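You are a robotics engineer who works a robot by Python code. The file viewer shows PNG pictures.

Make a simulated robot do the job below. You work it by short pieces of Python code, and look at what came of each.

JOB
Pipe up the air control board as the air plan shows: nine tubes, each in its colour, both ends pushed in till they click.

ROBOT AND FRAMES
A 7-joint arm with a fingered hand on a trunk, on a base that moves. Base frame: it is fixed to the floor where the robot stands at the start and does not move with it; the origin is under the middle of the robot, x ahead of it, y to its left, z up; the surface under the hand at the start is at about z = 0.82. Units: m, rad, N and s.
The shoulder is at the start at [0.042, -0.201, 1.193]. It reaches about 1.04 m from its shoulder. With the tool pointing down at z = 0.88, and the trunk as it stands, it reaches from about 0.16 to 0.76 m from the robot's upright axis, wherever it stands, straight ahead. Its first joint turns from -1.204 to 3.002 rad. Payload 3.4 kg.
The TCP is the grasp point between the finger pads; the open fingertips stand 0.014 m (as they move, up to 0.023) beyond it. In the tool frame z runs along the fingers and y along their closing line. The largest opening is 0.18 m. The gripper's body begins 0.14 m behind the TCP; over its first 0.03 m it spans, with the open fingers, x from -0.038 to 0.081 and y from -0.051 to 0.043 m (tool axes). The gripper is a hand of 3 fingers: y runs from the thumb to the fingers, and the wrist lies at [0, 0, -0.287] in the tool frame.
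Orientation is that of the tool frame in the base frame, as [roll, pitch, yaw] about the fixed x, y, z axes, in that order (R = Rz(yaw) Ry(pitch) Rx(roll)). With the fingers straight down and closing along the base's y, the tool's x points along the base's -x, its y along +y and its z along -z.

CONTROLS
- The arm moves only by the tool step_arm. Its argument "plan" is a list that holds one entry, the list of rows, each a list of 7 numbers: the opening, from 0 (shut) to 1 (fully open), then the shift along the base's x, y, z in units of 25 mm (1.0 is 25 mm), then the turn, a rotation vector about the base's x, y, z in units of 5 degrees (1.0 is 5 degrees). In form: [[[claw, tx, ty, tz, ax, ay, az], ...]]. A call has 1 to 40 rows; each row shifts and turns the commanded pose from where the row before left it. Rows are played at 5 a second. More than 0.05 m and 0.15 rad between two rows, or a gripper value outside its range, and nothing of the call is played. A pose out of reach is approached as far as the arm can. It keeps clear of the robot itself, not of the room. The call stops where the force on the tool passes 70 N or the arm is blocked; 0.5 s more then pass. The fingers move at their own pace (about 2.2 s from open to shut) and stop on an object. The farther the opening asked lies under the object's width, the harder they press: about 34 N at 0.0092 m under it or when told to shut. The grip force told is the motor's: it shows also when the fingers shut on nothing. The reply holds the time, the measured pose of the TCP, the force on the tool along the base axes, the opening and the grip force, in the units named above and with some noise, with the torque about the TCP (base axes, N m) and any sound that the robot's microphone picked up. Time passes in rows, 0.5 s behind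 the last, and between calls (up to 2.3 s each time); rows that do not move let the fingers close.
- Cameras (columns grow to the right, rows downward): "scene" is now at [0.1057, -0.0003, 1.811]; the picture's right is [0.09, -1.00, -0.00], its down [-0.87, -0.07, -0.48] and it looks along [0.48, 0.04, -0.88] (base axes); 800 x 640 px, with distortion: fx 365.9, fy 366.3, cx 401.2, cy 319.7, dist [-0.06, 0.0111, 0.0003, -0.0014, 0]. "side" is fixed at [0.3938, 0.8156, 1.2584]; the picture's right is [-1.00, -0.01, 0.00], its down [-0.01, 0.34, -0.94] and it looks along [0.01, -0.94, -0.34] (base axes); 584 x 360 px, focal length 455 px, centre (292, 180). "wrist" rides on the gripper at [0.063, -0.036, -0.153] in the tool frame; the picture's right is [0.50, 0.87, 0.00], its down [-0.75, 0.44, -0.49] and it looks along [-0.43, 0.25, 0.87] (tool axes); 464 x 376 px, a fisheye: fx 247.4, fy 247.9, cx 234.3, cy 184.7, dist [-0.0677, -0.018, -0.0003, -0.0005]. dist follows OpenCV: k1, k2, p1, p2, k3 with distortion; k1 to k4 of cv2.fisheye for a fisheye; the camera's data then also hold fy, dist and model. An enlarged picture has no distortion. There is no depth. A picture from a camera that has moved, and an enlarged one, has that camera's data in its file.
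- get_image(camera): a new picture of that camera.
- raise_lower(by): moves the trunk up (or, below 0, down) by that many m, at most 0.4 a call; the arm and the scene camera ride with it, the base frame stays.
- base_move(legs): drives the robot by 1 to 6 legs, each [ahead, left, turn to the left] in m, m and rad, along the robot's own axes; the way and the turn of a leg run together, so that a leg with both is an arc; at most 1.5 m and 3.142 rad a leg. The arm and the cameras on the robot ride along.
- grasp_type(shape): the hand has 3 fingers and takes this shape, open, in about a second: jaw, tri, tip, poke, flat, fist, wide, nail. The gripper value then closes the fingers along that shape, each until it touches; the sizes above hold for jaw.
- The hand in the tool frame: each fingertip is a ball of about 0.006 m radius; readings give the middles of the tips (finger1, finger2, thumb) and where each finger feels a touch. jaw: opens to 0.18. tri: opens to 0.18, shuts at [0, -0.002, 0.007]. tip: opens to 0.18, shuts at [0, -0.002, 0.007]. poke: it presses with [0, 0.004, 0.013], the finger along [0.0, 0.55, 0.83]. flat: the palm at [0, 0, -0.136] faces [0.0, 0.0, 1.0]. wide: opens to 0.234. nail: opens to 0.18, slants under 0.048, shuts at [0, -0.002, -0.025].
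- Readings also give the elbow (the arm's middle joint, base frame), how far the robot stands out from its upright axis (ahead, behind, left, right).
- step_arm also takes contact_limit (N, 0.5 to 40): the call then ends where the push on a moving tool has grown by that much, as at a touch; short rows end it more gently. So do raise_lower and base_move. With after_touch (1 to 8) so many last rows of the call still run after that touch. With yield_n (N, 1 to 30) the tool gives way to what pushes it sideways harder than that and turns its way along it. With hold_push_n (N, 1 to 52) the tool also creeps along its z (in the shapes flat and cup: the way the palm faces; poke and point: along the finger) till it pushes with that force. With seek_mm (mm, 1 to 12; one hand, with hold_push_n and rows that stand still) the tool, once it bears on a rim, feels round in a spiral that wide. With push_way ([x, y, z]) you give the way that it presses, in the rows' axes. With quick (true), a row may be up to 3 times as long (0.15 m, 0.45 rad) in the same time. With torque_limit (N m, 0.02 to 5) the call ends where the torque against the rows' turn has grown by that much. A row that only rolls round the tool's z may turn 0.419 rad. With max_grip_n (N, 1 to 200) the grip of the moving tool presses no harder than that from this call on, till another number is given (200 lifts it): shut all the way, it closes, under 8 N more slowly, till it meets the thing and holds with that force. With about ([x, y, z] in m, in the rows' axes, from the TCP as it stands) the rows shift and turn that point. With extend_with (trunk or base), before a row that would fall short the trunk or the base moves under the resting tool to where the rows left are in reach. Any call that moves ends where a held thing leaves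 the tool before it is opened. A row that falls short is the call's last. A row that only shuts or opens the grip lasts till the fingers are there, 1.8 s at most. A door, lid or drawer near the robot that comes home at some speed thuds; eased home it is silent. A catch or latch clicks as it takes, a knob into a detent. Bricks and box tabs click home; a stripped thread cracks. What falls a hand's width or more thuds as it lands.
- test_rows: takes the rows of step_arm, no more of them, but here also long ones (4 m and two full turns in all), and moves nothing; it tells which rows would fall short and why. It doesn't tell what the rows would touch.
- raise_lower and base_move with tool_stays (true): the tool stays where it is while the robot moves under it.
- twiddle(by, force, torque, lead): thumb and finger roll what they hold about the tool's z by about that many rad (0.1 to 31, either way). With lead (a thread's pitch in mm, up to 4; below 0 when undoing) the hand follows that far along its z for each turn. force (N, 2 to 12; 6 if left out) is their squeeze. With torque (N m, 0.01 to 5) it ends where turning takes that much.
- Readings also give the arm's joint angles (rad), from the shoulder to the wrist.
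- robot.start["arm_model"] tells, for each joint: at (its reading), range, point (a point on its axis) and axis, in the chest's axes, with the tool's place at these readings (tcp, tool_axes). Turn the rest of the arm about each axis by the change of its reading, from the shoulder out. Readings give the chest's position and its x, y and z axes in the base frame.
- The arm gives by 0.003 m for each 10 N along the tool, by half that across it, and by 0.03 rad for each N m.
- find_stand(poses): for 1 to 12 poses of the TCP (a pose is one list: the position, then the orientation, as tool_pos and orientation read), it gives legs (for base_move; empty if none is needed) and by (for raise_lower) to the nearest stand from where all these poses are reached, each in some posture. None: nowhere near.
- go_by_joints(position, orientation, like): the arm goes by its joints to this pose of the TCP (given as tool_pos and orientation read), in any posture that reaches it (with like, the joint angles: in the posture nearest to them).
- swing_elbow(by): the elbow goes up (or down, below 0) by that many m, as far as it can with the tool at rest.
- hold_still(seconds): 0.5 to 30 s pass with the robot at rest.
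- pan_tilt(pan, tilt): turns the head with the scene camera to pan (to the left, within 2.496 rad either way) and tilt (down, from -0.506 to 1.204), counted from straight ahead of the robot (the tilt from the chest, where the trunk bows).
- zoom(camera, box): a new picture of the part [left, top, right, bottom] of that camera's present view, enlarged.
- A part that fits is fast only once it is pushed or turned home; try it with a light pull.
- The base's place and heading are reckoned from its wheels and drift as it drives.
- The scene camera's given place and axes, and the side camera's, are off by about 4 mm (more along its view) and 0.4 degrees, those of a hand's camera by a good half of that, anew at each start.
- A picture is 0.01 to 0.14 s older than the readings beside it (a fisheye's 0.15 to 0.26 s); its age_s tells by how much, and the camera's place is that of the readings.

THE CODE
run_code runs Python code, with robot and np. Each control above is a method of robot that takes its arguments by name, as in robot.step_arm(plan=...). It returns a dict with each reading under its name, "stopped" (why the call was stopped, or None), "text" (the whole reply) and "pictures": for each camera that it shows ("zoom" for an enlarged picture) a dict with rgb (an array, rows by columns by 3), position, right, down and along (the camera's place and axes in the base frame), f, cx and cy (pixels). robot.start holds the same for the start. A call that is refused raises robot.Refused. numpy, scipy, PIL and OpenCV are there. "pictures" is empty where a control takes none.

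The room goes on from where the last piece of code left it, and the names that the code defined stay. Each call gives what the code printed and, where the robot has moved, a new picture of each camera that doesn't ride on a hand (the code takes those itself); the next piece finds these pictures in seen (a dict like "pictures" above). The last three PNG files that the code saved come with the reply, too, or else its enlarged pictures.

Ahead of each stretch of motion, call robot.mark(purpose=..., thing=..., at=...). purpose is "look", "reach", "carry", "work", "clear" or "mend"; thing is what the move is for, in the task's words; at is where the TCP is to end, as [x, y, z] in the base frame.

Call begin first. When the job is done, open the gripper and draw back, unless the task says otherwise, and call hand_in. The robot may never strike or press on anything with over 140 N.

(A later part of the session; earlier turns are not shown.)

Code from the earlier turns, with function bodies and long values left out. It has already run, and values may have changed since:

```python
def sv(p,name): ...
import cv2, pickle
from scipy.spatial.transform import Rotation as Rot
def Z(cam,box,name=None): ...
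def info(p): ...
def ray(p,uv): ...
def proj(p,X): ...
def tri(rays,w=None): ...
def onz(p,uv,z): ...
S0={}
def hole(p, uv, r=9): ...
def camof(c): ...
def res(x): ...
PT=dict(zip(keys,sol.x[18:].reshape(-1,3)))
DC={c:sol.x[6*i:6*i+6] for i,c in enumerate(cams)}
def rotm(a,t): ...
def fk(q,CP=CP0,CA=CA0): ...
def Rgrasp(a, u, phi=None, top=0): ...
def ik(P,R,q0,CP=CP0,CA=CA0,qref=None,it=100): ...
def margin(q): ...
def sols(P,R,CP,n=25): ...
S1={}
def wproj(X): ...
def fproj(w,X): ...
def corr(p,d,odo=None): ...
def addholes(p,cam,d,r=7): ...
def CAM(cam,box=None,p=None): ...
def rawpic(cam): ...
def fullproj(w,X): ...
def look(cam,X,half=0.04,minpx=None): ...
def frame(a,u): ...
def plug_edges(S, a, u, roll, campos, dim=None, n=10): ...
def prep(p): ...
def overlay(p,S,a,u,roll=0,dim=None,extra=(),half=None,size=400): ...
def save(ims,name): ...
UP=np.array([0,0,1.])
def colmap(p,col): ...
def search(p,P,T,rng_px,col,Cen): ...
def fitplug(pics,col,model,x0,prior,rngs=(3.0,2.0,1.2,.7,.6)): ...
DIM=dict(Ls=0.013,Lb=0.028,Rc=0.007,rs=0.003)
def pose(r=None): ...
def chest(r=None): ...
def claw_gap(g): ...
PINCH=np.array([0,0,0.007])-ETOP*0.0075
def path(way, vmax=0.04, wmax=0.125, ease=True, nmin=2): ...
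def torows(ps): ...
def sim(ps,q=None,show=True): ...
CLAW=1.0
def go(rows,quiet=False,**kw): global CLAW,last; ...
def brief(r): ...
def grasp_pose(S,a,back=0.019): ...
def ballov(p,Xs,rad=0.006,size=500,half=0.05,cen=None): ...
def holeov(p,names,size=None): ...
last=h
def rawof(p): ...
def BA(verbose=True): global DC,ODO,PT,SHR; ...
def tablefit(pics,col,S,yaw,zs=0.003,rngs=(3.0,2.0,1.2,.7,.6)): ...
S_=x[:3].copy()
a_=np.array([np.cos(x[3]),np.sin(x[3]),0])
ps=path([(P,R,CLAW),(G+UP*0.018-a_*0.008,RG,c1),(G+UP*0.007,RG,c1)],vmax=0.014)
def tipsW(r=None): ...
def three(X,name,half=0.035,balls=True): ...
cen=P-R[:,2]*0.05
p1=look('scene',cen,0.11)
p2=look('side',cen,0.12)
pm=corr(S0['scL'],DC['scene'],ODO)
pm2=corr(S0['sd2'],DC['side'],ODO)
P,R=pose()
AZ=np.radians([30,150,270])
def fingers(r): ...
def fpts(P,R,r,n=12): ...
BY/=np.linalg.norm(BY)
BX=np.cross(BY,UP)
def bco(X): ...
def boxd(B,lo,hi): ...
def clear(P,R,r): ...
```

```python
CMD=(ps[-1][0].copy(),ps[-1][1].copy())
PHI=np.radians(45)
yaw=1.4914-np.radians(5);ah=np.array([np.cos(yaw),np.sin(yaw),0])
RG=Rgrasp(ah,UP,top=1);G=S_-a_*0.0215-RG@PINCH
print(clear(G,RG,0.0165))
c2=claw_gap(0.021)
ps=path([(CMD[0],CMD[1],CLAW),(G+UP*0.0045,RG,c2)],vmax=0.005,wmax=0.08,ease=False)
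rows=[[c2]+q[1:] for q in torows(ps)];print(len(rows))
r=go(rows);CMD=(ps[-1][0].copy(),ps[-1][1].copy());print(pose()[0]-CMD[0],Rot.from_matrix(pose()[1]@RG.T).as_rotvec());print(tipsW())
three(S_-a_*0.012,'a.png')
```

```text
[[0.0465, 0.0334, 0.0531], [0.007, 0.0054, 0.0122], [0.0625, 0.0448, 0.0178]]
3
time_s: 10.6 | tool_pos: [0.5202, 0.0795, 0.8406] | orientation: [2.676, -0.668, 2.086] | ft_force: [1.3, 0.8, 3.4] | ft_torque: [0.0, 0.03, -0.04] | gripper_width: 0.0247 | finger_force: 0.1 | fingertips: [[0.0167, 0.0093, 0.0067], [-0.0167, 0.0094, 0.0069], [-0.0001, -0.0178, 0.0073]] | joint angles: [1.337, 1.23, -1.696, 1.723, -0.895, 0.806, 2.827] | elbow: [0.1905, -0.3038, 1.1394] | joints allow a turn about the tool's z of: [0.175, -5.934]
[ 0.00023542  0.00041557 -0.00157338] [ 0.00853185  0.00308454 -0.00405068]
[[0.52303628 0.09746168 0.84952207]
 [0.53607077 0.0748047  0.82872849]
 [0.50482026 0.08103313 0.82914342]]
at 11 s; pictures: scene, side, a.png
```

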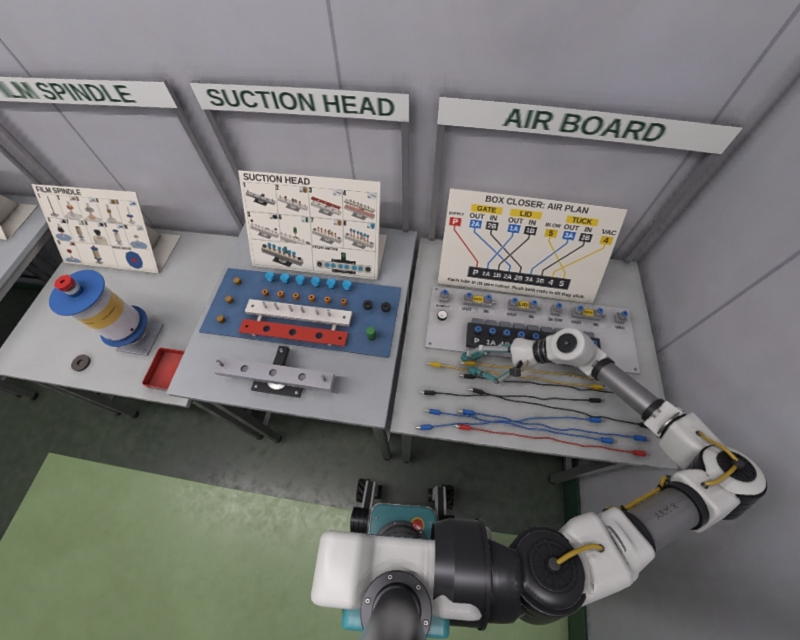

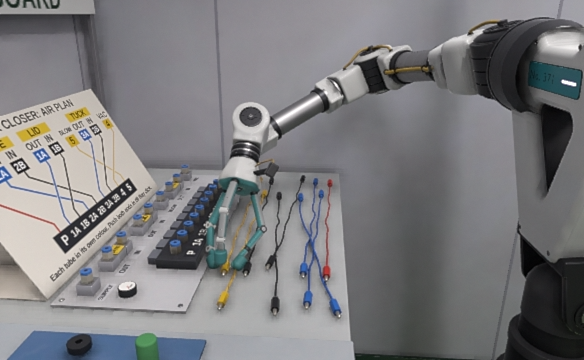

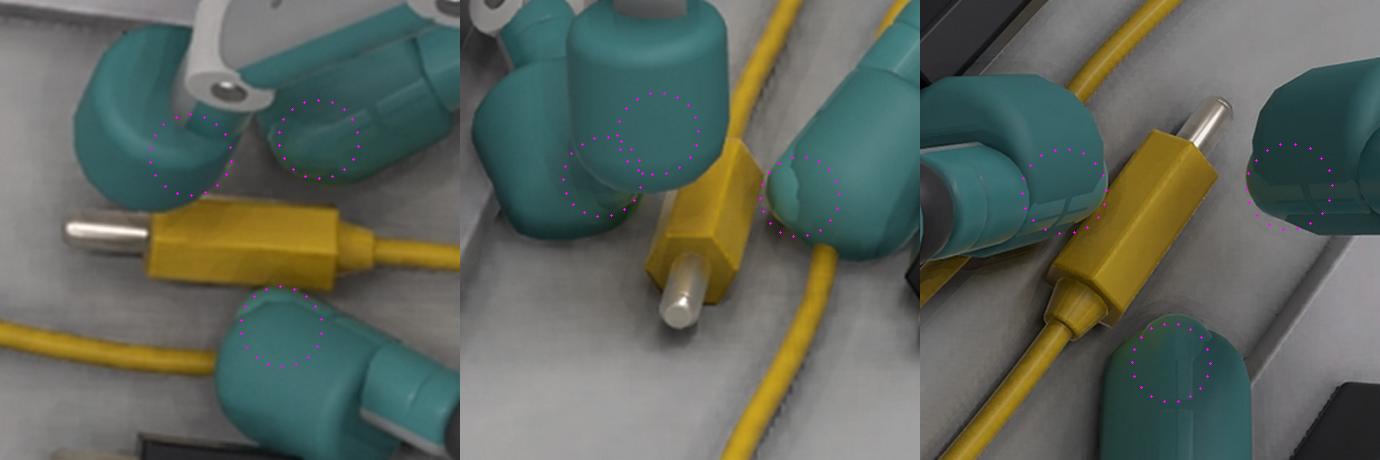

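```python
r=go([[0.06,0,0,-0.06,0,0,0],[0.06,0,0,0,0,0,0],[0.06,0,0,0,0,0,0]]);CMD=(CMD[0]-UP*0.0015,CMD[1]);print(tipsW())
three(S_-a_*0.012,'a.png')
```

```text
time_s: 11.8 | tool_pos: [0.5202, 0.0803, 0.8385] | orientation: [2.673, -0.667, 2.089] | ft_force: [0.0, -0.5, 1.2] | mean force: [-0.11, 0.01, 1.62] | ft_torque: [0.0, 0.04, 0.01] | gripper_width: 0.0131 | finger_force: 9.2 | fingertips: [[0.0021, 0.0018, 0.0036], [-0.0071, 0.0072, 0.0057], [-0.0005, -0.0075, 0.0056]] | touch: [[-0.0003, -0.0002, 0.0071], [-0.0069, 0.0036, 0.011], [-0.0021, -0.0057, 0.0072]] | joint angles: [1.333, 1.23, -1.696, 1.721, -0.894, 0.805, 2.82] | elbow: [0.1912, -0.3033, 1.1386] | joints allow a turn about the tool's z of: [0.175, -5.934]
[[0.52145518 0.08462336 0.83791428]
 [0.53021795 0.08089654 0.83266691]
 [0.51420976 0.08240245 0.83160386]]
at 12 s; pictures: scene, side, a.png
```

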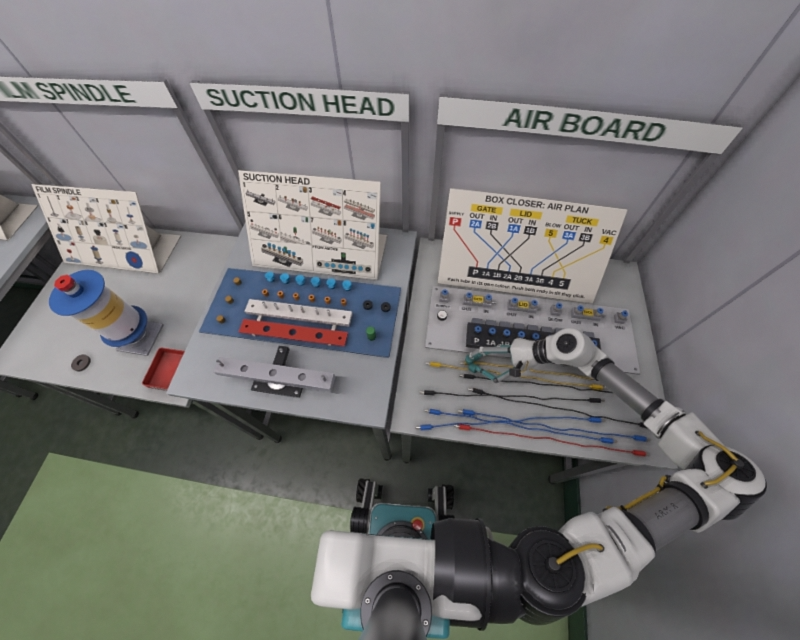

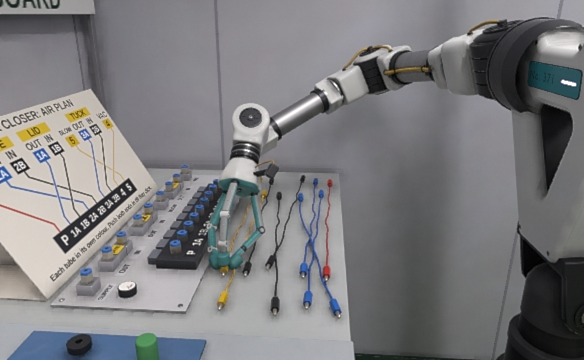

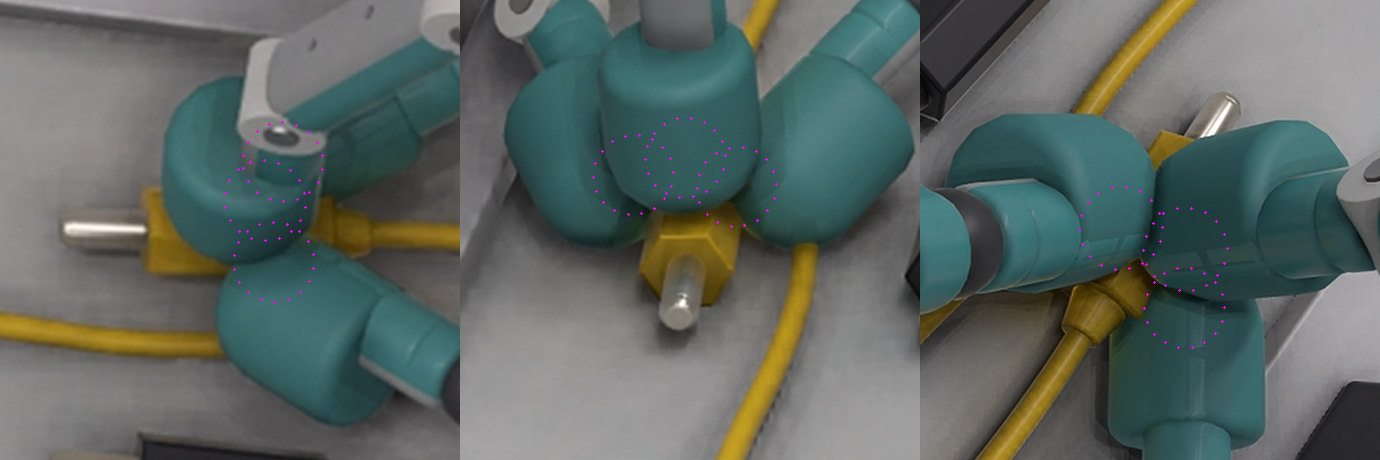

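```python
def rel(p): 
    P,R=pose();return R.T@(np.array(p)-P)
Sx=S_+[-0.002,0,0]
pics=[look('scene',Sx),look('side',Sx),look('wrist',Sx,0.04)]
x,e,n,ims=tablefit(pics,'Y',Sx,1.54);print(x.round(4),e,n);save(ims,'a.png')
Sg=x[:3].copy();ag=np.array([np.cos(x[3]),np.sin(x[3]),0]);P,R=pose()
St,at_,ut=R.T@(Sg-P),R.T@ag,R.T@UP;print(St,at_)
print('touch world',(np.array(last['touch'])@R.T+P).round(4))
robot.mark(purpose='carry',thing='yellow tube, left plug',at=(PT['5']+UP*0.04).round(4).tolist())
r=go([[0.06,0,-0.04,0.15,0,0,0],[0.06,0,-0.16,0.35,0,0,0],[0.06,0,-0.2,0.4,0,0,0],[0.06,0,-0.1,0.2,0,0,0]])
CMD=(CMD[0]+np.array([0,-0.5,1.1])*0.025,CMD[1])
P,R=pose();three(P+R@St-R@at_*0.012,'b.png')
```

```text
[ 0.5195  0.1009  0.8277  1.5803 -0.1285  0.0108] 0.09 [14, 15, 4]
[ 0.00762865 -0.00042433  0.02195249] [0.68620416 0.19050797 0.70201892]
touch world [[0.521  0.085  0.8333]
 [0.5275 0.084  0.8278]
 [0.5167 0.0828 0.8301]]
time_s: 13.2 | tool_pos: [0.5202, 0.066, 0.8658] | orientation: [2.673, -0.667, 2.089] | ft_force: [-0.3, -0.2, -1.2] | ft_torque: [0.0, -0.01, 0.0] | gripper_width: 0.0113 | finger_force: 2.7 | fingertips: [[0.0059, 0.0032, 0.0052], [-0.0071, 0.0075, 0.0074], [0.0001, -0.0085, 0.0057]] | touch: [-, [-0.0081, 0.0036, 0.0103], [-0.0031, -0.006, 0.0076]] | joint angles: [1.372, 1.264, -1.674, 1.73, -0.892, 0.866, 2.841] | elbow: [0.183, -0.3058, 1.1497] | joints allow a turn about the tool's z of: [0.175, -5.934]
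at 13 s; pictures: scene, side, a.png, b.png
```

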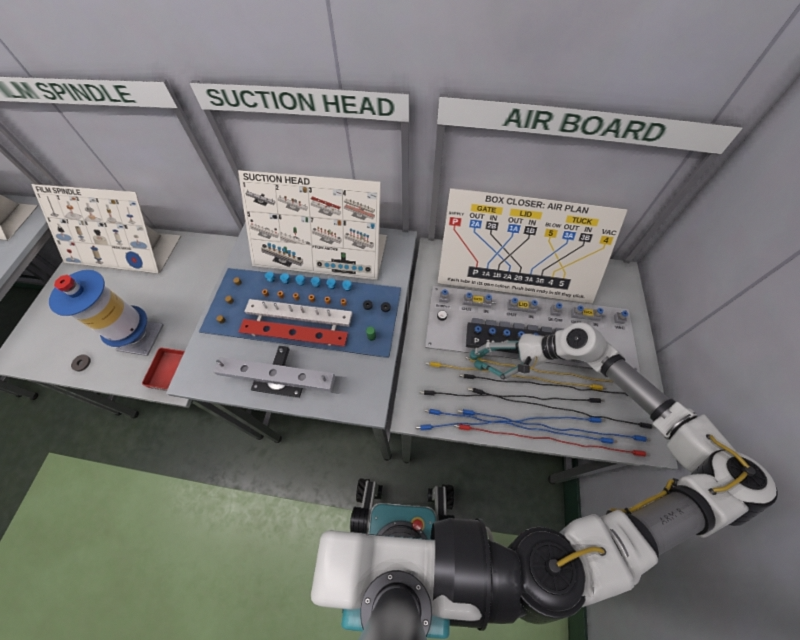

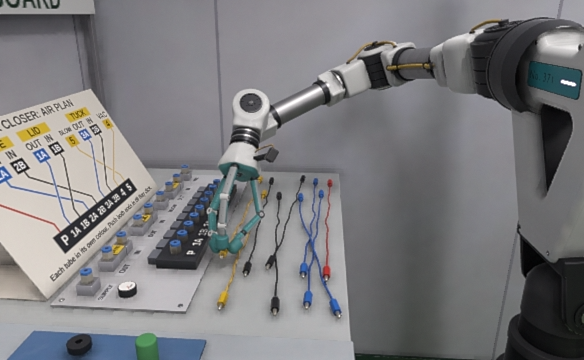

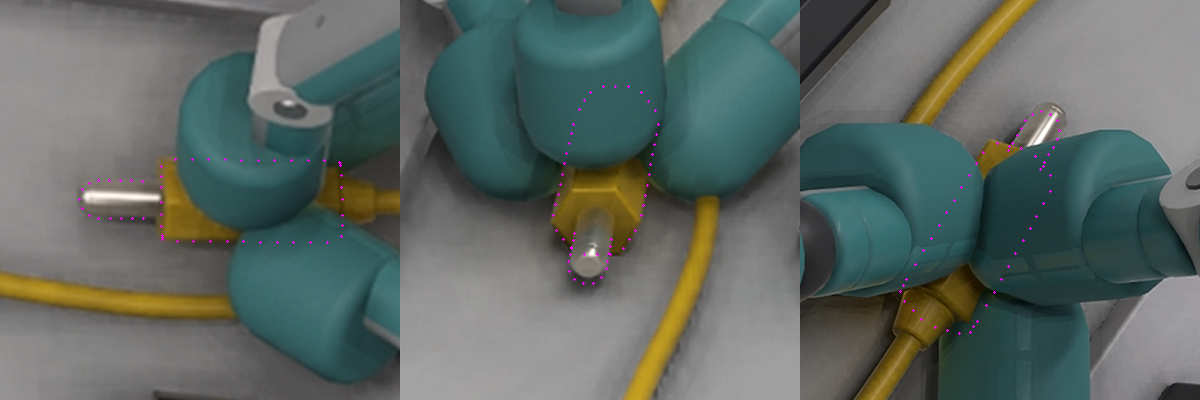

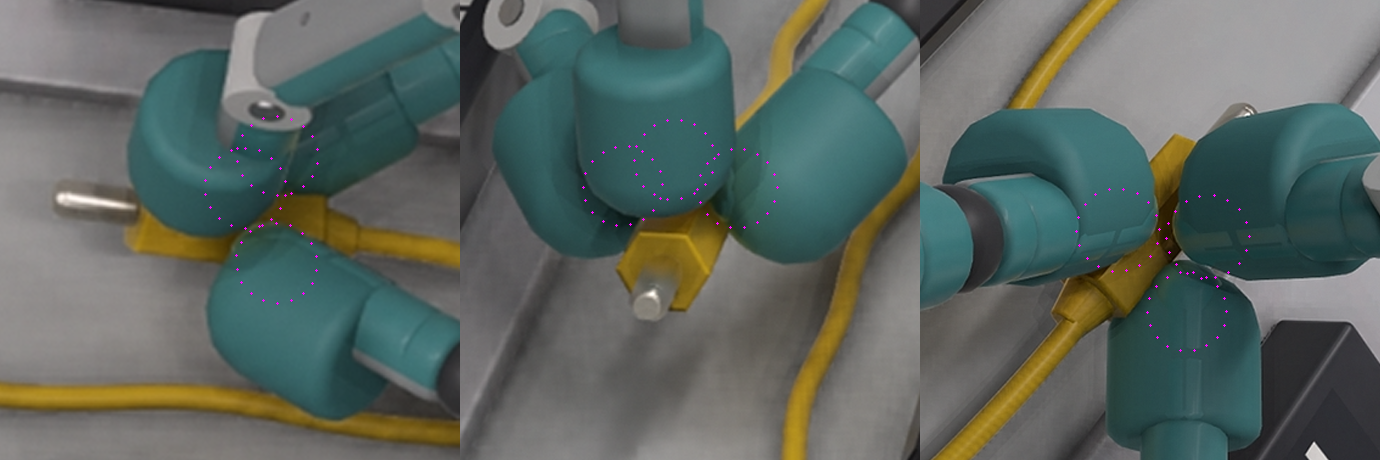

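```python
def handfit(col,St,at_,ut,cams_=('scene','side','wrist'),rngs=(4,3.0,2.0,1.2,.7,.6),sp=0.004,sa=0.25,roll=0):
    P,R=pose();S=P+R@St;a,u,s=frame(R@at_,R@ut)
    pics=[look(c,S-a*0.008,0.04) for c in cams_]
    model=lambda x:(S+x[0]*a+x[1]*u+x[2]*s,frame(a+x[3]*u+x[4]*s,u)[0],u,x[5],DIM)
    x,e,n=fitplug(pics,col,model,np.r_[np.zeros(5),roll],np.array([sp,sp,sp,sa,sa,0.3]),rngs)
    S2,a2,u2,ro,_=model(x)
    return S2,a2,ro,e,n,pics,[overlay(p,*model(x)) for p in pics]
a0=pose()[1].T@np.array([np.cos(1.45),np.sin(1.45),0])
S2,a2,ro,e,n,pics,ims=handfit('Y',St,a0,ut);print(S2.round(4),a2.round(3),ro,e,n);save(ims,'a.png')
a3,u3,s3=frame(a2,UP)
print('tips in plug frame (along, up, side)',((tipsW()-S2)@np.c_[a3,u3,s3]).round(4))
P,R=pose()
print('touch',[(((P+R@np.array(t))-S2)@np.c_[a3,u3,s3]).round(4) for t in ([-0.0081, 0.0036, 0.0103], [-0.0031, -0.006, 0.0076])])
print(last['touch'])
pt=look('scene',[0.51,0.05,0.825],0.09);sv(pt,'b.png')
```

```text
[0.5221 0.0881 0.8551] [0.139 0.99  0.029] -0.038820962618887025 0.14 [13, 15, 2]
tips in plug frame (along, up, side) [[-0.0133  0.0122  0.0013]
 [-0.0187  0.0043  0.0113]
 [-0.0206  0.0043 -0.0062]]
touch [array([-0.0186,  0.0002,  0.0085]), array([-0.0205,  0.0019, -0.0024])]
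[None, [-0.0081, 0.0036, 0.0103], [-0.0031, -0.006, 0.0076]]
at 13 s; pictures: a.png, b.png
```

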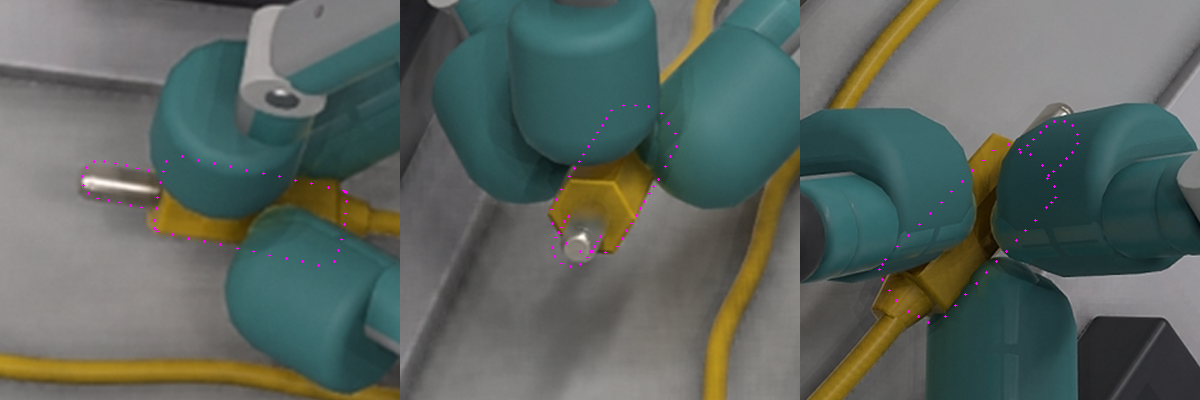

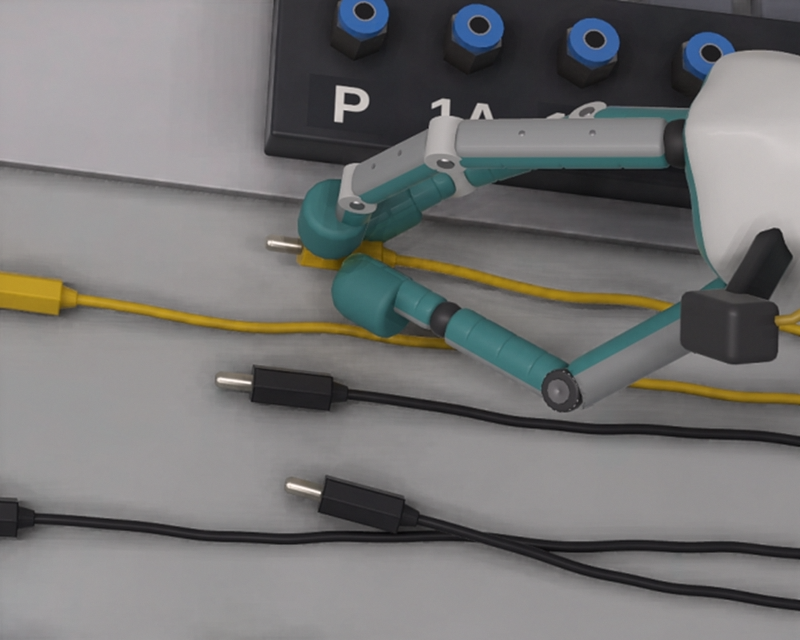

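```python
print([onz(pt,uv,0.8235).round(4) for uv in [(300,328),(350,331),(430,342)]])
PHI=np.radians(46)
yaw=np.radians(80);ah=np.array([np.cos(yaw),np.sin(yaw),0])
RG=rotm(ah,np.radians(-3))@Rgrasp(ah,UP,top=1)
pc=np.array([0.5205,0.0645,0.8274]);G=pc-RG@PINCH
print(G,clear(G-UP*0.002,RG,0.0165),[f[0].round(4) for f in fpts(G,RG,0.0165)])
robot.mark(purpose='mend',thing='yellow tube, left plug: grip lower',at=(G-UP*0.002).round(4).tolist())
ps=path([(CMD[0],CMD[1],0.06),(G+UP*0.0025,RG,0.06)],vmax=0.009,ease=False)
rows=torows(ps)+[[0.12,0,0,0,0,0,0]]
r=go(rows);CMD=(ps[-1][0].copy(),ps[-1][1].copy());print(tipsW())
three(pc+ah*0.008,'a.png')
```

```text
[array([0.5039, 0.0845, 0.8235]), array([0.5041, 0.0665, 0.8235]), array([0.5019, 0.0377, 0.8235])]
[0.5200644  0.06511746 0.83763128] [[0.0457, 0.0316, 0.0507], [0.0075, 0.0048, 0.0123], [0.0609, 0.0432, 0.0148]] [array([0.5226, 0.0817, 0.844 ]), array([0.5345, 0.0615, 0.8276]), array([0.5064, 0.0664, 0.8261])]
time_s: 14.0 | tool_pos: [0.5183, 0.0655, 0.8631] | orientation: [2.673, -0.66, 2.093] | ft_force: [0.3, 0.0, -0.8] | ft_torque: [0.03, -0.01, 0.02] | gripper_width: 0.0107 | finger_force: 0.1 | fingertips: [[0.0104, 0.006, 0.0069], [-0.01, 0.0045, 0.0067], [0.0009, -0.0115, 0.007]] | joint angles: [1.365, 1.265, -1.672, 1.733, -0.899, 0.857, 2.84] | elbow: [0.1803, -0.3078, 1.1494] | joints allow a turn about the tool's z of: [0.175, -5.934] | stopped in row 3: the held thing left the tool; the commanded pose is now the measured one
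[[0.52048868 0.07867686 0.86675377]
 [0.52713629 0.06426149 0.85385197]
 [0.50829425 0.06865415 0.85461493]]
at 14 s; pictures: scene, side, a.png
```

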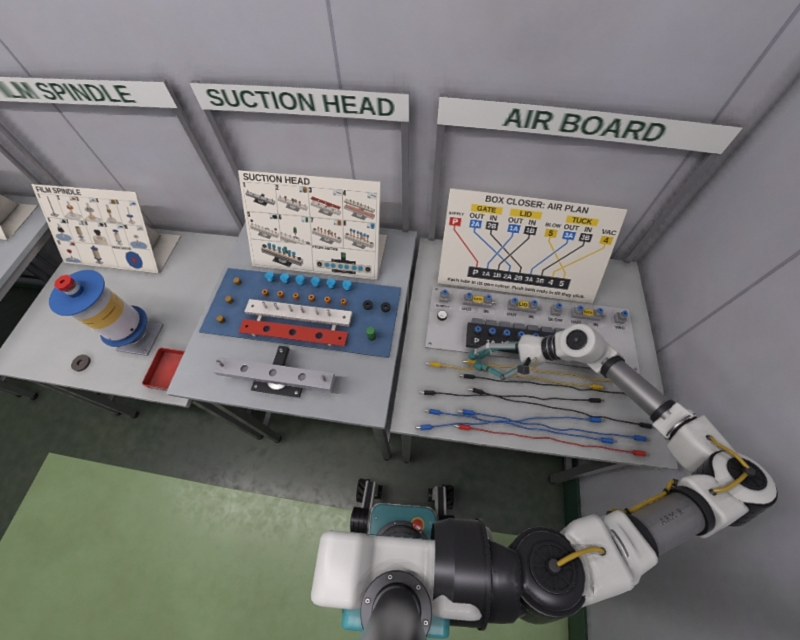

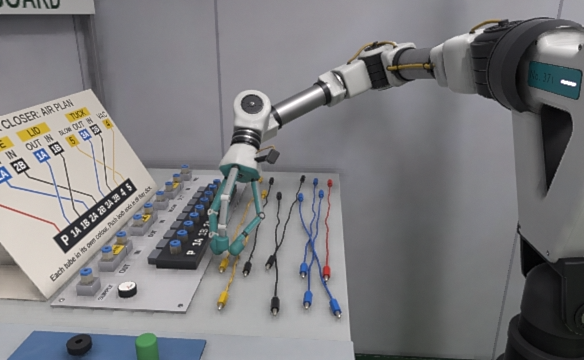

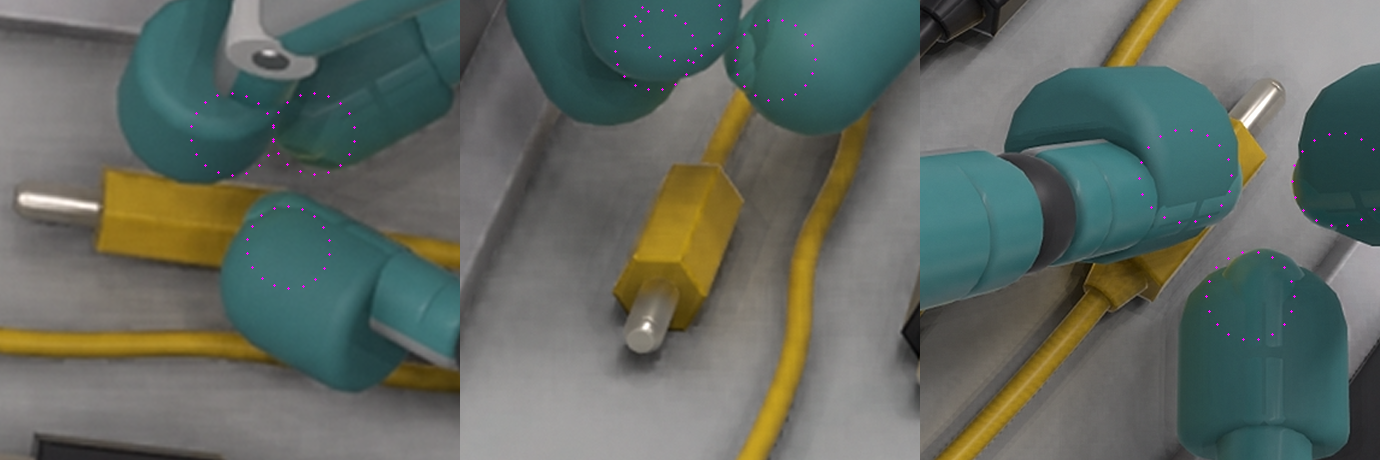

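```python
CMD=pose();CLAW=0.06
Sx=np.array([0.5235,0.092,0.8274])
pics=[look('scene',Sx),look('side',Sx),look('wrist',Sx,0.04)]
x,e,n,ims=tablefit(pics,'Y',Sx,1.48);print(x.round(4),e,n);save(ims,'a.png')
S_=x[:3].copy();a_=np.array([np.cos(x[3]),np.sin(x[3]),0])
pc=S_-a_*0.021;pc[2]=0.8274;G=pc-RG@PINCH
print(pc,G,clear(G-UP*0.002,RG,0.0165),[f[0].round(4) for f in fpts(G,RG,0.018)])
```

```text
[ 0.5236  0.0915  0.8277  1.5049  0.01   -0.0226] 0.08 [19, 35, 9]
[0.52223688 0.0705916  0.8274    ] [0.52180129 0.07120906 0.83763128] [[0.0444, 0.0304, 0.0507], [0.0062, 0.0043, 0.0123], [0.0596, 0.0419, 0.0148]] [array([0.5245, 0.0888, 0.8451]), array([0.5374, 0.0668, 0.8272]), array([0.5068, 0.0722, 0.8255])]
at 14 s; pictures: a.png
```

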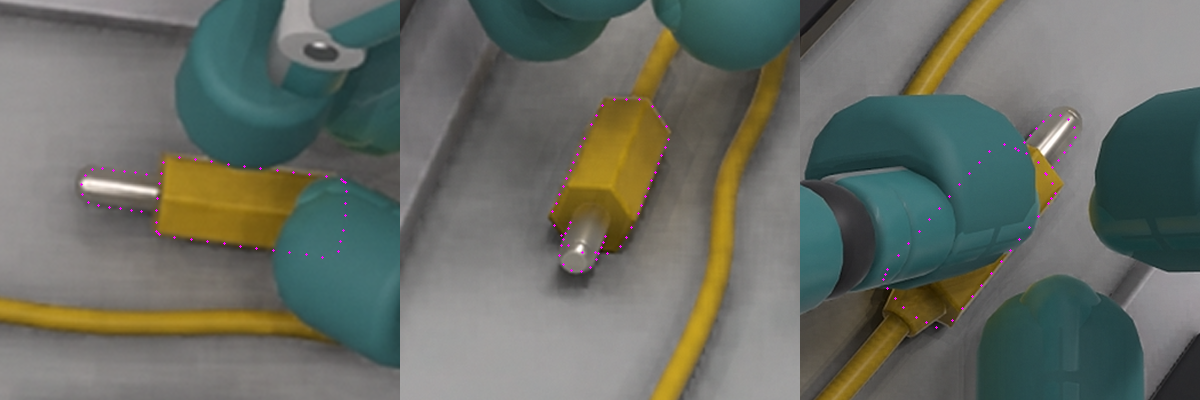

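```python
def claw_r(r): return (r-0.006)*2/0.18
L=G-a_*0.020
ps=path([(CMD[0],CMD[1],claw_r(0.0127)),(L+UP*0.008,RG,claw_r(0.0127)),(L+UP*0.0003,RG,claw_r(0.0127))],vmax=0.008)
rows=torows(ps)
for q in rows: q[0]=0.0777
ps2=path([(ps[-1][0],RG,claw_r(0.0178)),(G+UP*0.0003,RG,claw_r(0.0178))],vmax=0.007,ease=False)
rows+= [[claw_r(0.0178),0,0,0,0,0,0]]+torows(ps2)
print(len(rows))
r=go(rows);CMD=(ps2[-1][0].copy(),RG);print(pose()[0]-CMD[0]);print(tipsW())
three(pc+a_*0.004,'a.png')
```

```text
10
time_s: 16.8 | tool_pos: [0.5223, 0.071, 0.8406] | orientation: [2.644, -0.612, 2.098] | ft_force: [-0.2, -1.9, 4.5] | ft_torque: [-0.04, 0.1, 0.03] | gripper_width: 0.0233 | finger_force: 0.0 | fingertips: [[0.0155, 0.0087, 0.0071], [-0.0154, 0.0089, 0.0069], [0.0, -0.018, 0.0075]] | touch: [-, -, [-0.0041, -0.0195, 0.0144]] | joint angles: [1.333, 1.251, -1.681, 1.744, -0.953, 0.778, 2.84] | elbow: [0.1864, -0.3025, 1.1408] | joints allow a turn about the tool's z of: [0.175, -5.934]
[ 0.00049871 -0.00020906  0.00266872]
[[0.52484968 0.08855137 0.84779712]
 [0.53772216 0.06659961 0.83026688]
 [0.50733594 0.07238103 0.82817343]]
at 17 s; pictures: scene, side, a.png
```

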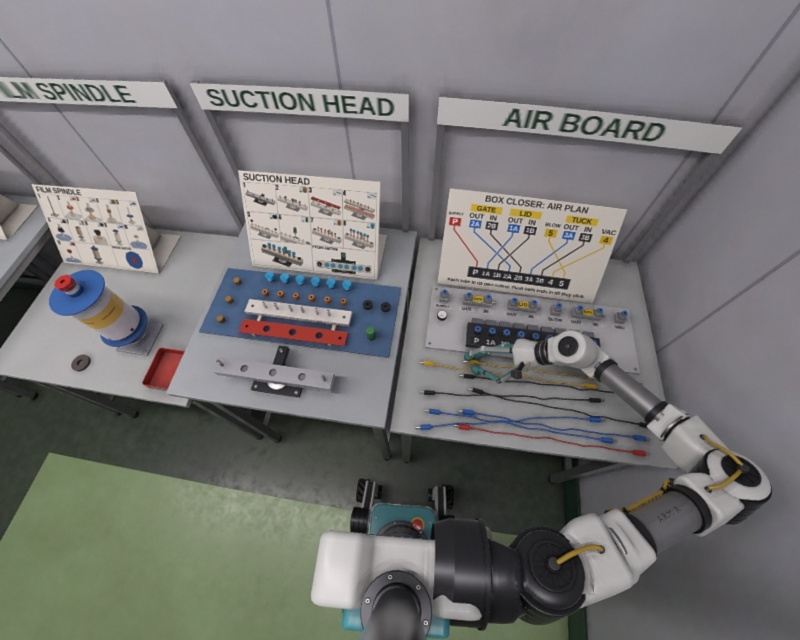

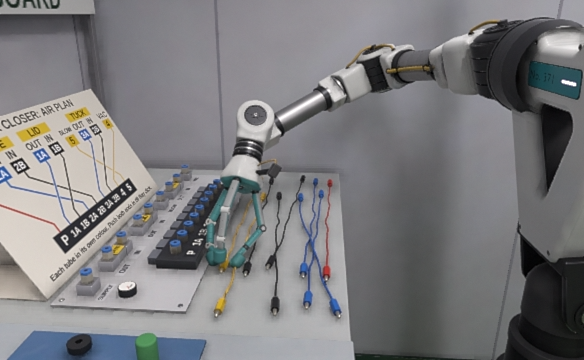

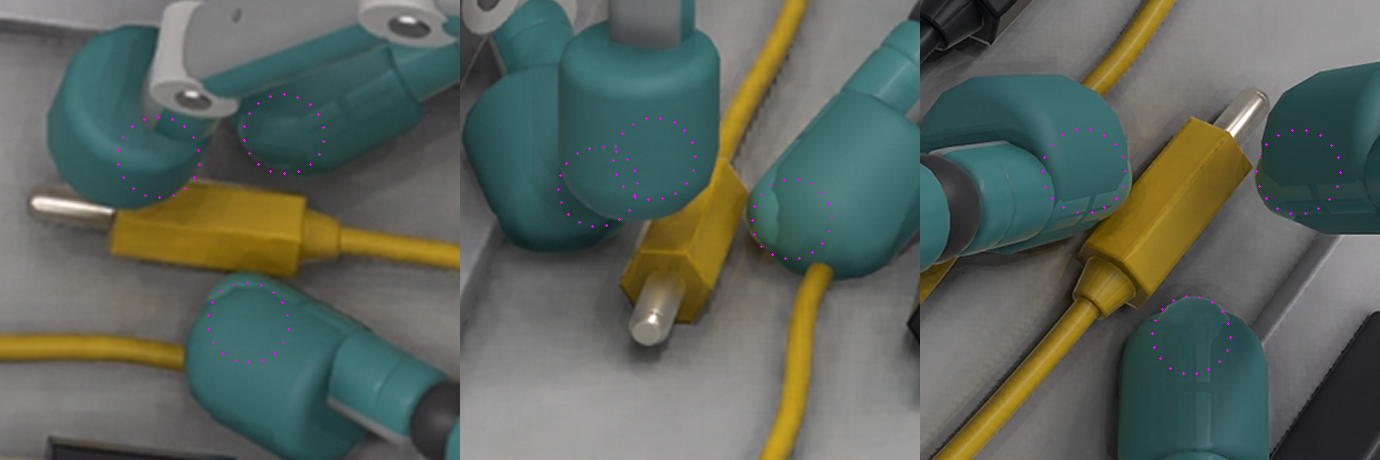

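```python
RG=rotm(ah,np.radians(2.5))@RG
ps=path([(CMD[0],CMD[1],0),(CMD[0]-UP*0.0015,RG,0)],ease=False,nmin=1)
rows=torows(ps)+[[0,0,0,0,0,0,0]]*3
r=go(rows,max_grip_n=7);CMD=(ps[-1][0].copy(),RG);print(pose()[0]-CMD[0]);print(tipsW())
def touchW():
    P,R=pose();return [None if t is None else (P+R@np.array(t)).round(4).tolist() for t in last.get('touch',[])]
print(touchW())
three(pc+a_*0.004,'a.png')
```

```text
time_s: 18.3 | tool_pos: [0.5237, 0.0728, 0.8376] | orientation: [2.675, -0.64, 2.081] | ft_force: [0.4, 0.4, 4.6] | mean force: [-0.08, 0.08, 3.57] | ft_torque: [0.05, -0.01, -0.01] | gripper_width: 0.0146 | finger_force: 5.4 | fingertips: [[0.0046, 0.0028, 0.0058], [-0.0091, 0.0067, 0.0052], [-0.0002, -0.0112, 0.0064]] | touch: [[0.0049, 0.0012, 0.0131], [-0.0092, 0.0021, 0.0069], [-0.0031, -0.0079, 0.0076]] | joint angles: [1.332, 1.236, -1.682, 1.719, -0.932, 0.806, 2.845] | elbow: [0.19, -0.3025, 1.1394] | joints allow a turn about the tool's z of: [0.175, -5.934]
[0.00189871 0.00159094 0.00116872]
[[0.52521382 0.08055825 0.83720252]
 [0.53405214 0.07134464 0.83085796]
 [0.51442544 0.07478549 0.8288547 ]]
[[0.5246, 0.0854, 0.8316], [0.5301, 0.0715, 0.8279], [0.5187, 0.0742, 0.8275]]
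at 18 s; pictures: scene, side, a.png
```

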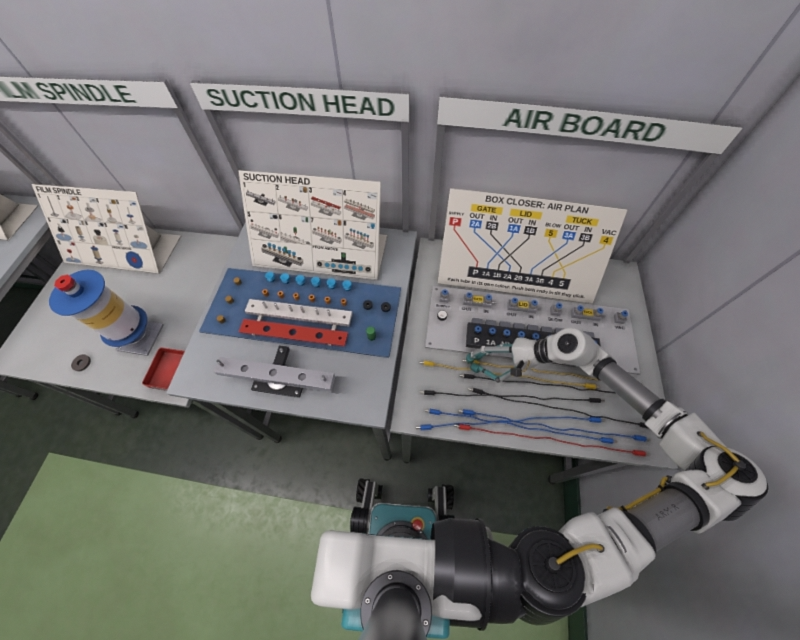

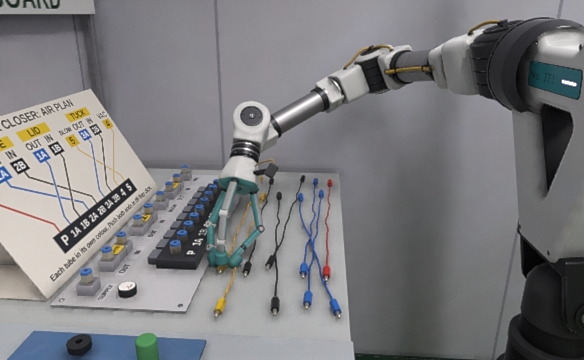

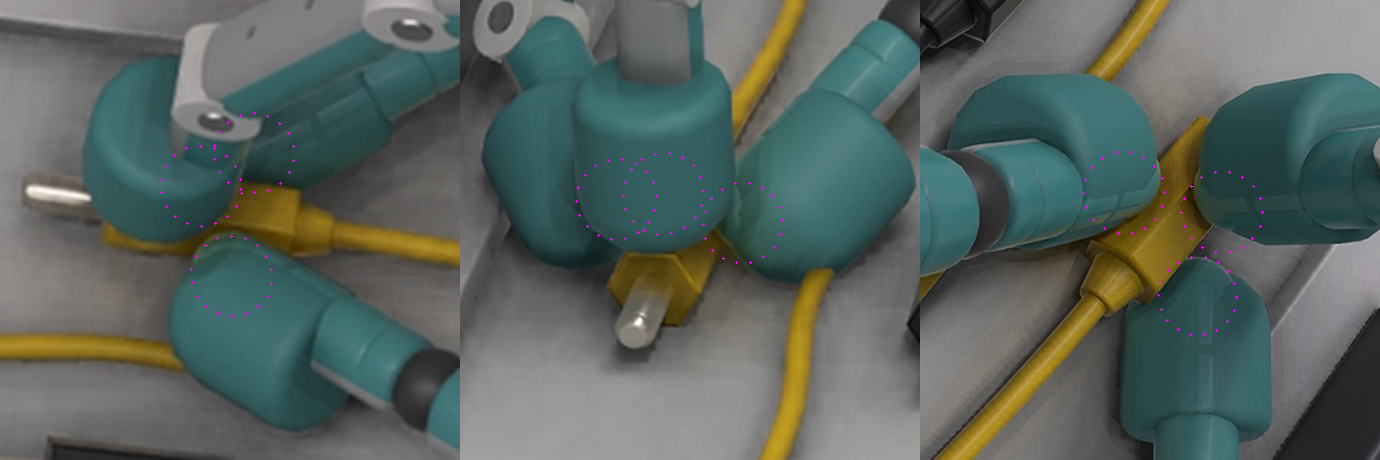

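```python
robot.mark(purpose='carry',thing='yellow tube, left plug',at=(PT['5']+UP*0.04).round(4).tolist())
r=go([[0,0,-0.02,0.1,0,0,0],[0,0,-0.06,0.16,0,0,0],[0,0,-0.08,0.2,0,0,0],[0,0,-0.08,0.2,0,0,0]])
CMD=(CMD[0]+np.array([0,-0.24,0.66])*0.025,CMD[1]);print(tipsW());print(touchW())
three(tipsW().mean(0)+a_*0.004-UP*0.005,'a.png')
```

```text
time_s: 19.6 | tool_pos: [0.5234, 0.0666, 0.8522] | orientation: [2.676, -0.638, 2.077] | ft_force: [0.2, 0.7, 0.3] | ft_torque: [-0.02, 0.0, 0.01] | gripper_width: 0.0092 | finger_force: 2.6 | fingertips: [[0.0006, 0.001, 0.0059], [-0.0092, 0.0054, 0.0058], [0.0003, -0.0097, 0.0062]] | touch: [-, [-0.0092, 0.001, 0.0094], [-0.0016, -0.0065, 0.0081]] | joint angles: [1.354, 1.253, -1.67, 1.728, -0.935, 0.838, 2.862] | elbow: [0.1838, -0.3032, 1.1504] | joints allow a turn about the tool's z of: [0.175, -5.934]
[[0.52487166 0.07125139 0.84868307]
 [0.53268416 0.06517542 0.84450488]
 [0.51527965 0.06911208 0.84443023]]
[None, [0.5292, 0.0668, 0.8403], [0.5192, 0.0697, 0.8431]]
at 20 s; pictures: scene, side, a.png
```

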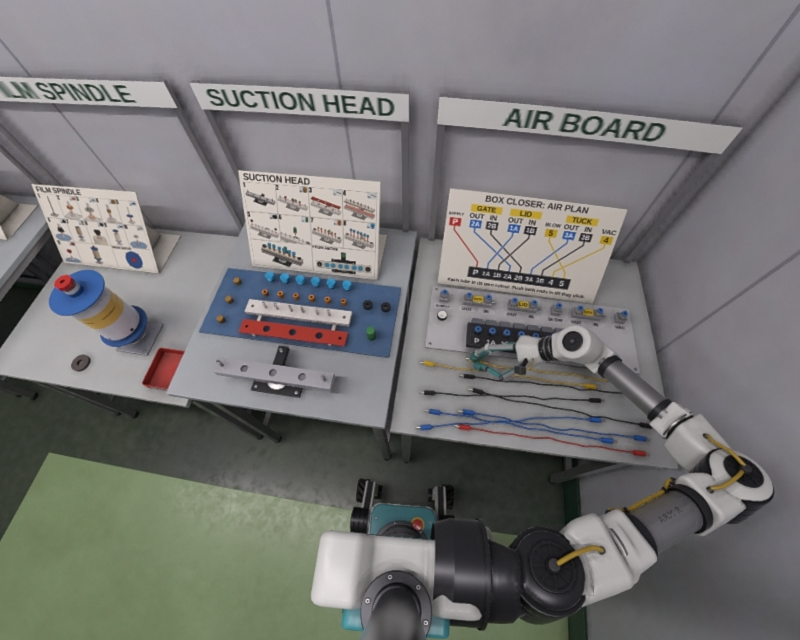

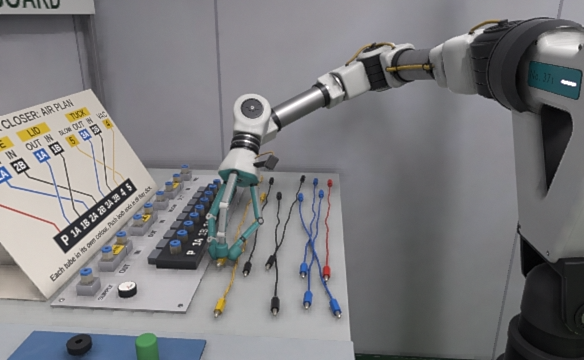

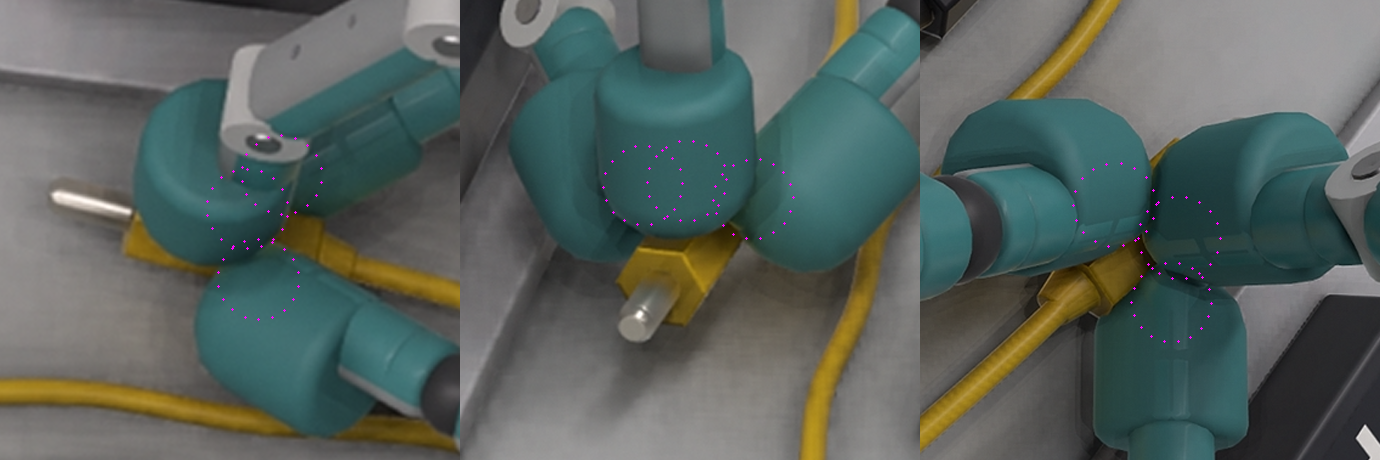

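```python
cen=tipsW().mean(0)+a_*0.004-UP*0.005
q1=look('scene',cen,0.04);q2=look('side',cen,0.04);q3=look('wrist',cen,0.03)
def crop(p,cen,half,size):
    c=proj(p,cen);h=half*p['f']/((cen-p['position'])@p['along']);k=size/(2*h)
    M=np.array([[k,0,size/2-k*c[0]],[0,k,size/2-k*c[1]]]);q=dict(p);q['rgb']=cv2.warpAffine(p['rgb'],M,(size,size),flags=cv2.INTER_CUBIC)
    q['f']=p['f']*k;q['cx']=p['cx']*k+M[0,2];q['cy']=p['cy']*k+M[1,2]
    for kk in list(q):
        if kk in('g','teal','mY','mB','mK','mR','used'): del q[kk]
    return q
q1,q2,q3=[crop(p,cen,0.032,640) for p in(q1,q2,q3)]
sv(q1,'a.png');sv(q2,'b.png');sv(q3,'c.png')
```

```text
at 20 s; pictures: a.png, b.png, c.png
```

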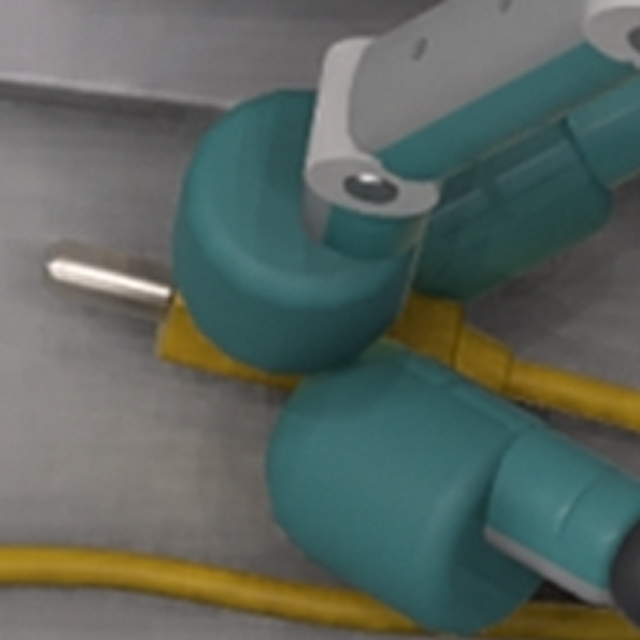

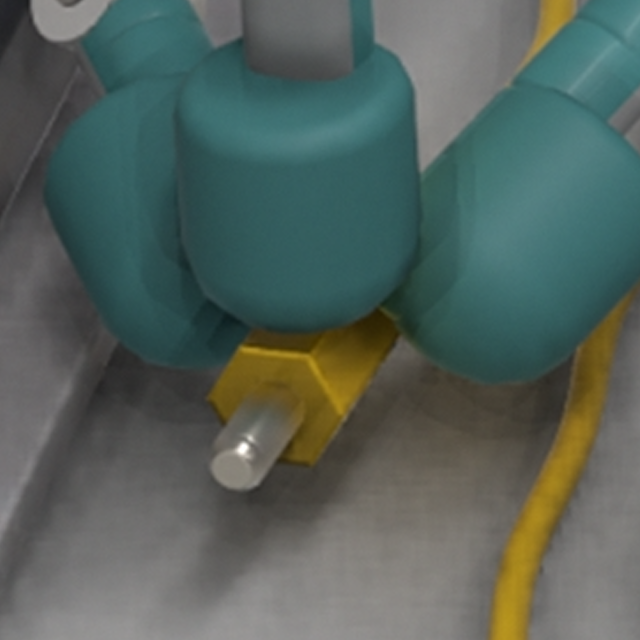

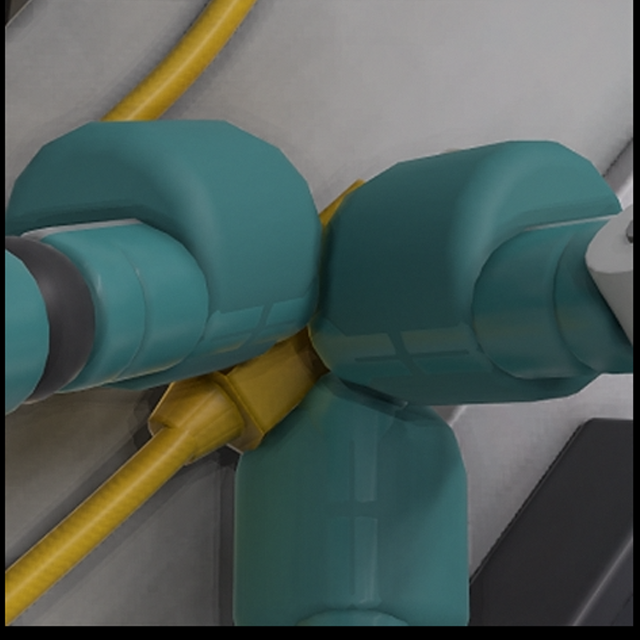

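```python
T,e1=tri([ray(q1,(43,266)),ray(q2,(234,467))]);B,e2=tri([ray(q1,(511,375)),ray(q3,(186,432))])
print(T.round(4),e1,B.round(4),e2,np.linalg.norm(T-B))
a3,u3,s3=frame(T-B,UP);S2=T-a3*0.013;print(a3)
print('tips (along,up,side)',((tipsW()-S2)@np.c_[a3,u3,s3]).round(4))
print('touch',[((np.array(t)-S2)@np.c_[a3,u3,s3]).round(4) for t in touchW() if t])
save([overlay(q,S2,a3,UP,size=460) for q in(q1,q2,q3)],'a.png')
```

```text
[0.5287 0.0999 0.8403] [np.float64(8.310061903326521e-05), np.float64(8.310061903337771e-05)] [0.5197 0.0538 0.8412] [np.float64(0.0001743799996167371), np.float64(0.00017437999961661258)] 0.047050186188704234
[ 0.19305625  0.98099421 -0.01948458]
tips (along,up,side) [[-0.016   0.0079  0.0017]
 [-0.0204  0.0036  0.0106]
 [-0.0199  0.0035 -0.0073]]
touch [array([-0.0194, -0.0006,  0.0068]), array([-0.0186,  0.0022, -0.0035])]
at 20 s; pictures: a.png
```

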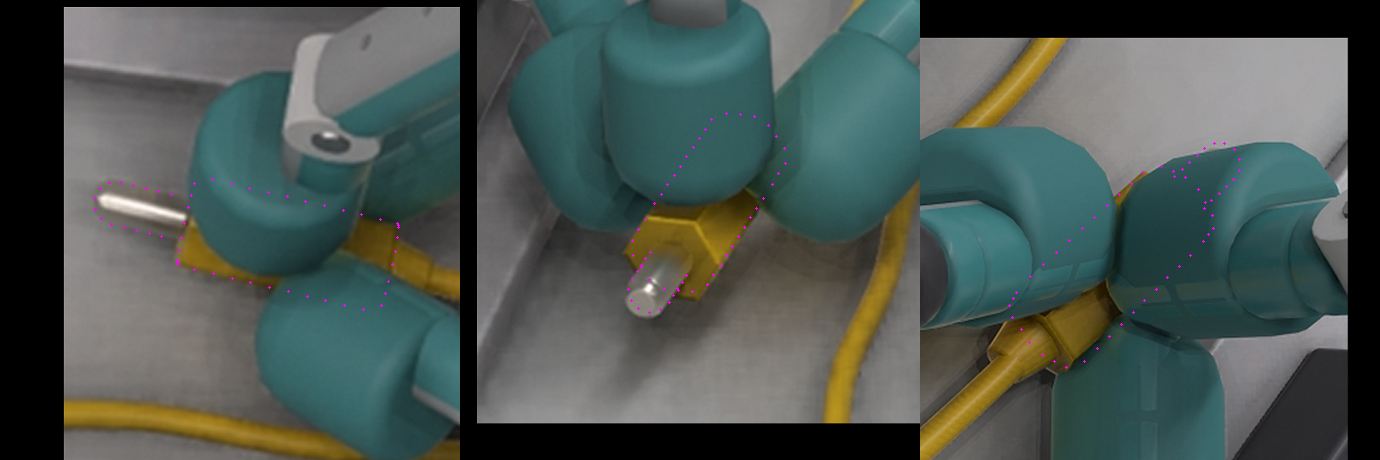

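```python
h=robot.hold_still(seconds=2.0);brief(h);last=h
q1,q2,q3=[crop(look(c,cen,0.04),cen,0.032,640) for c in('scene','side','wrist')]
save([overlay(q,S2,a3,UP,size=460) for q in(q1,q2,q3)],'a.png')
```

```text
time_s: 21.6 | tool_pos: [0.5234, 0.0667, 0.8522] | orientation: [2.679, -0.638, 2.078] | ft_force: [-1.1, 0.0, 0.0] | mean force: [-0.04, -0.1, 0.0] | ft_torque: [0.02, 0.0, 0.05] | gripper_width: 0.0091 | finger_force: 3.1 | fingertips: [[0.0006, 0.001, 0.0059], [-0.0092, 0.0054, 0.0058], [0.0003, -0.0097, 0.0062]] | touch: [-, [-0.0087, 0.0007, 0.0102], [-0.0017, -0.0069, 0.0083]] | joint angles: [1.354, 1.253, -1.67, 1.728, -0.935, 0.838, 2.862] | elbow: [0.1865, -0.307, 1.1472]
at 22 s; pictures: scene, side, a.png
```

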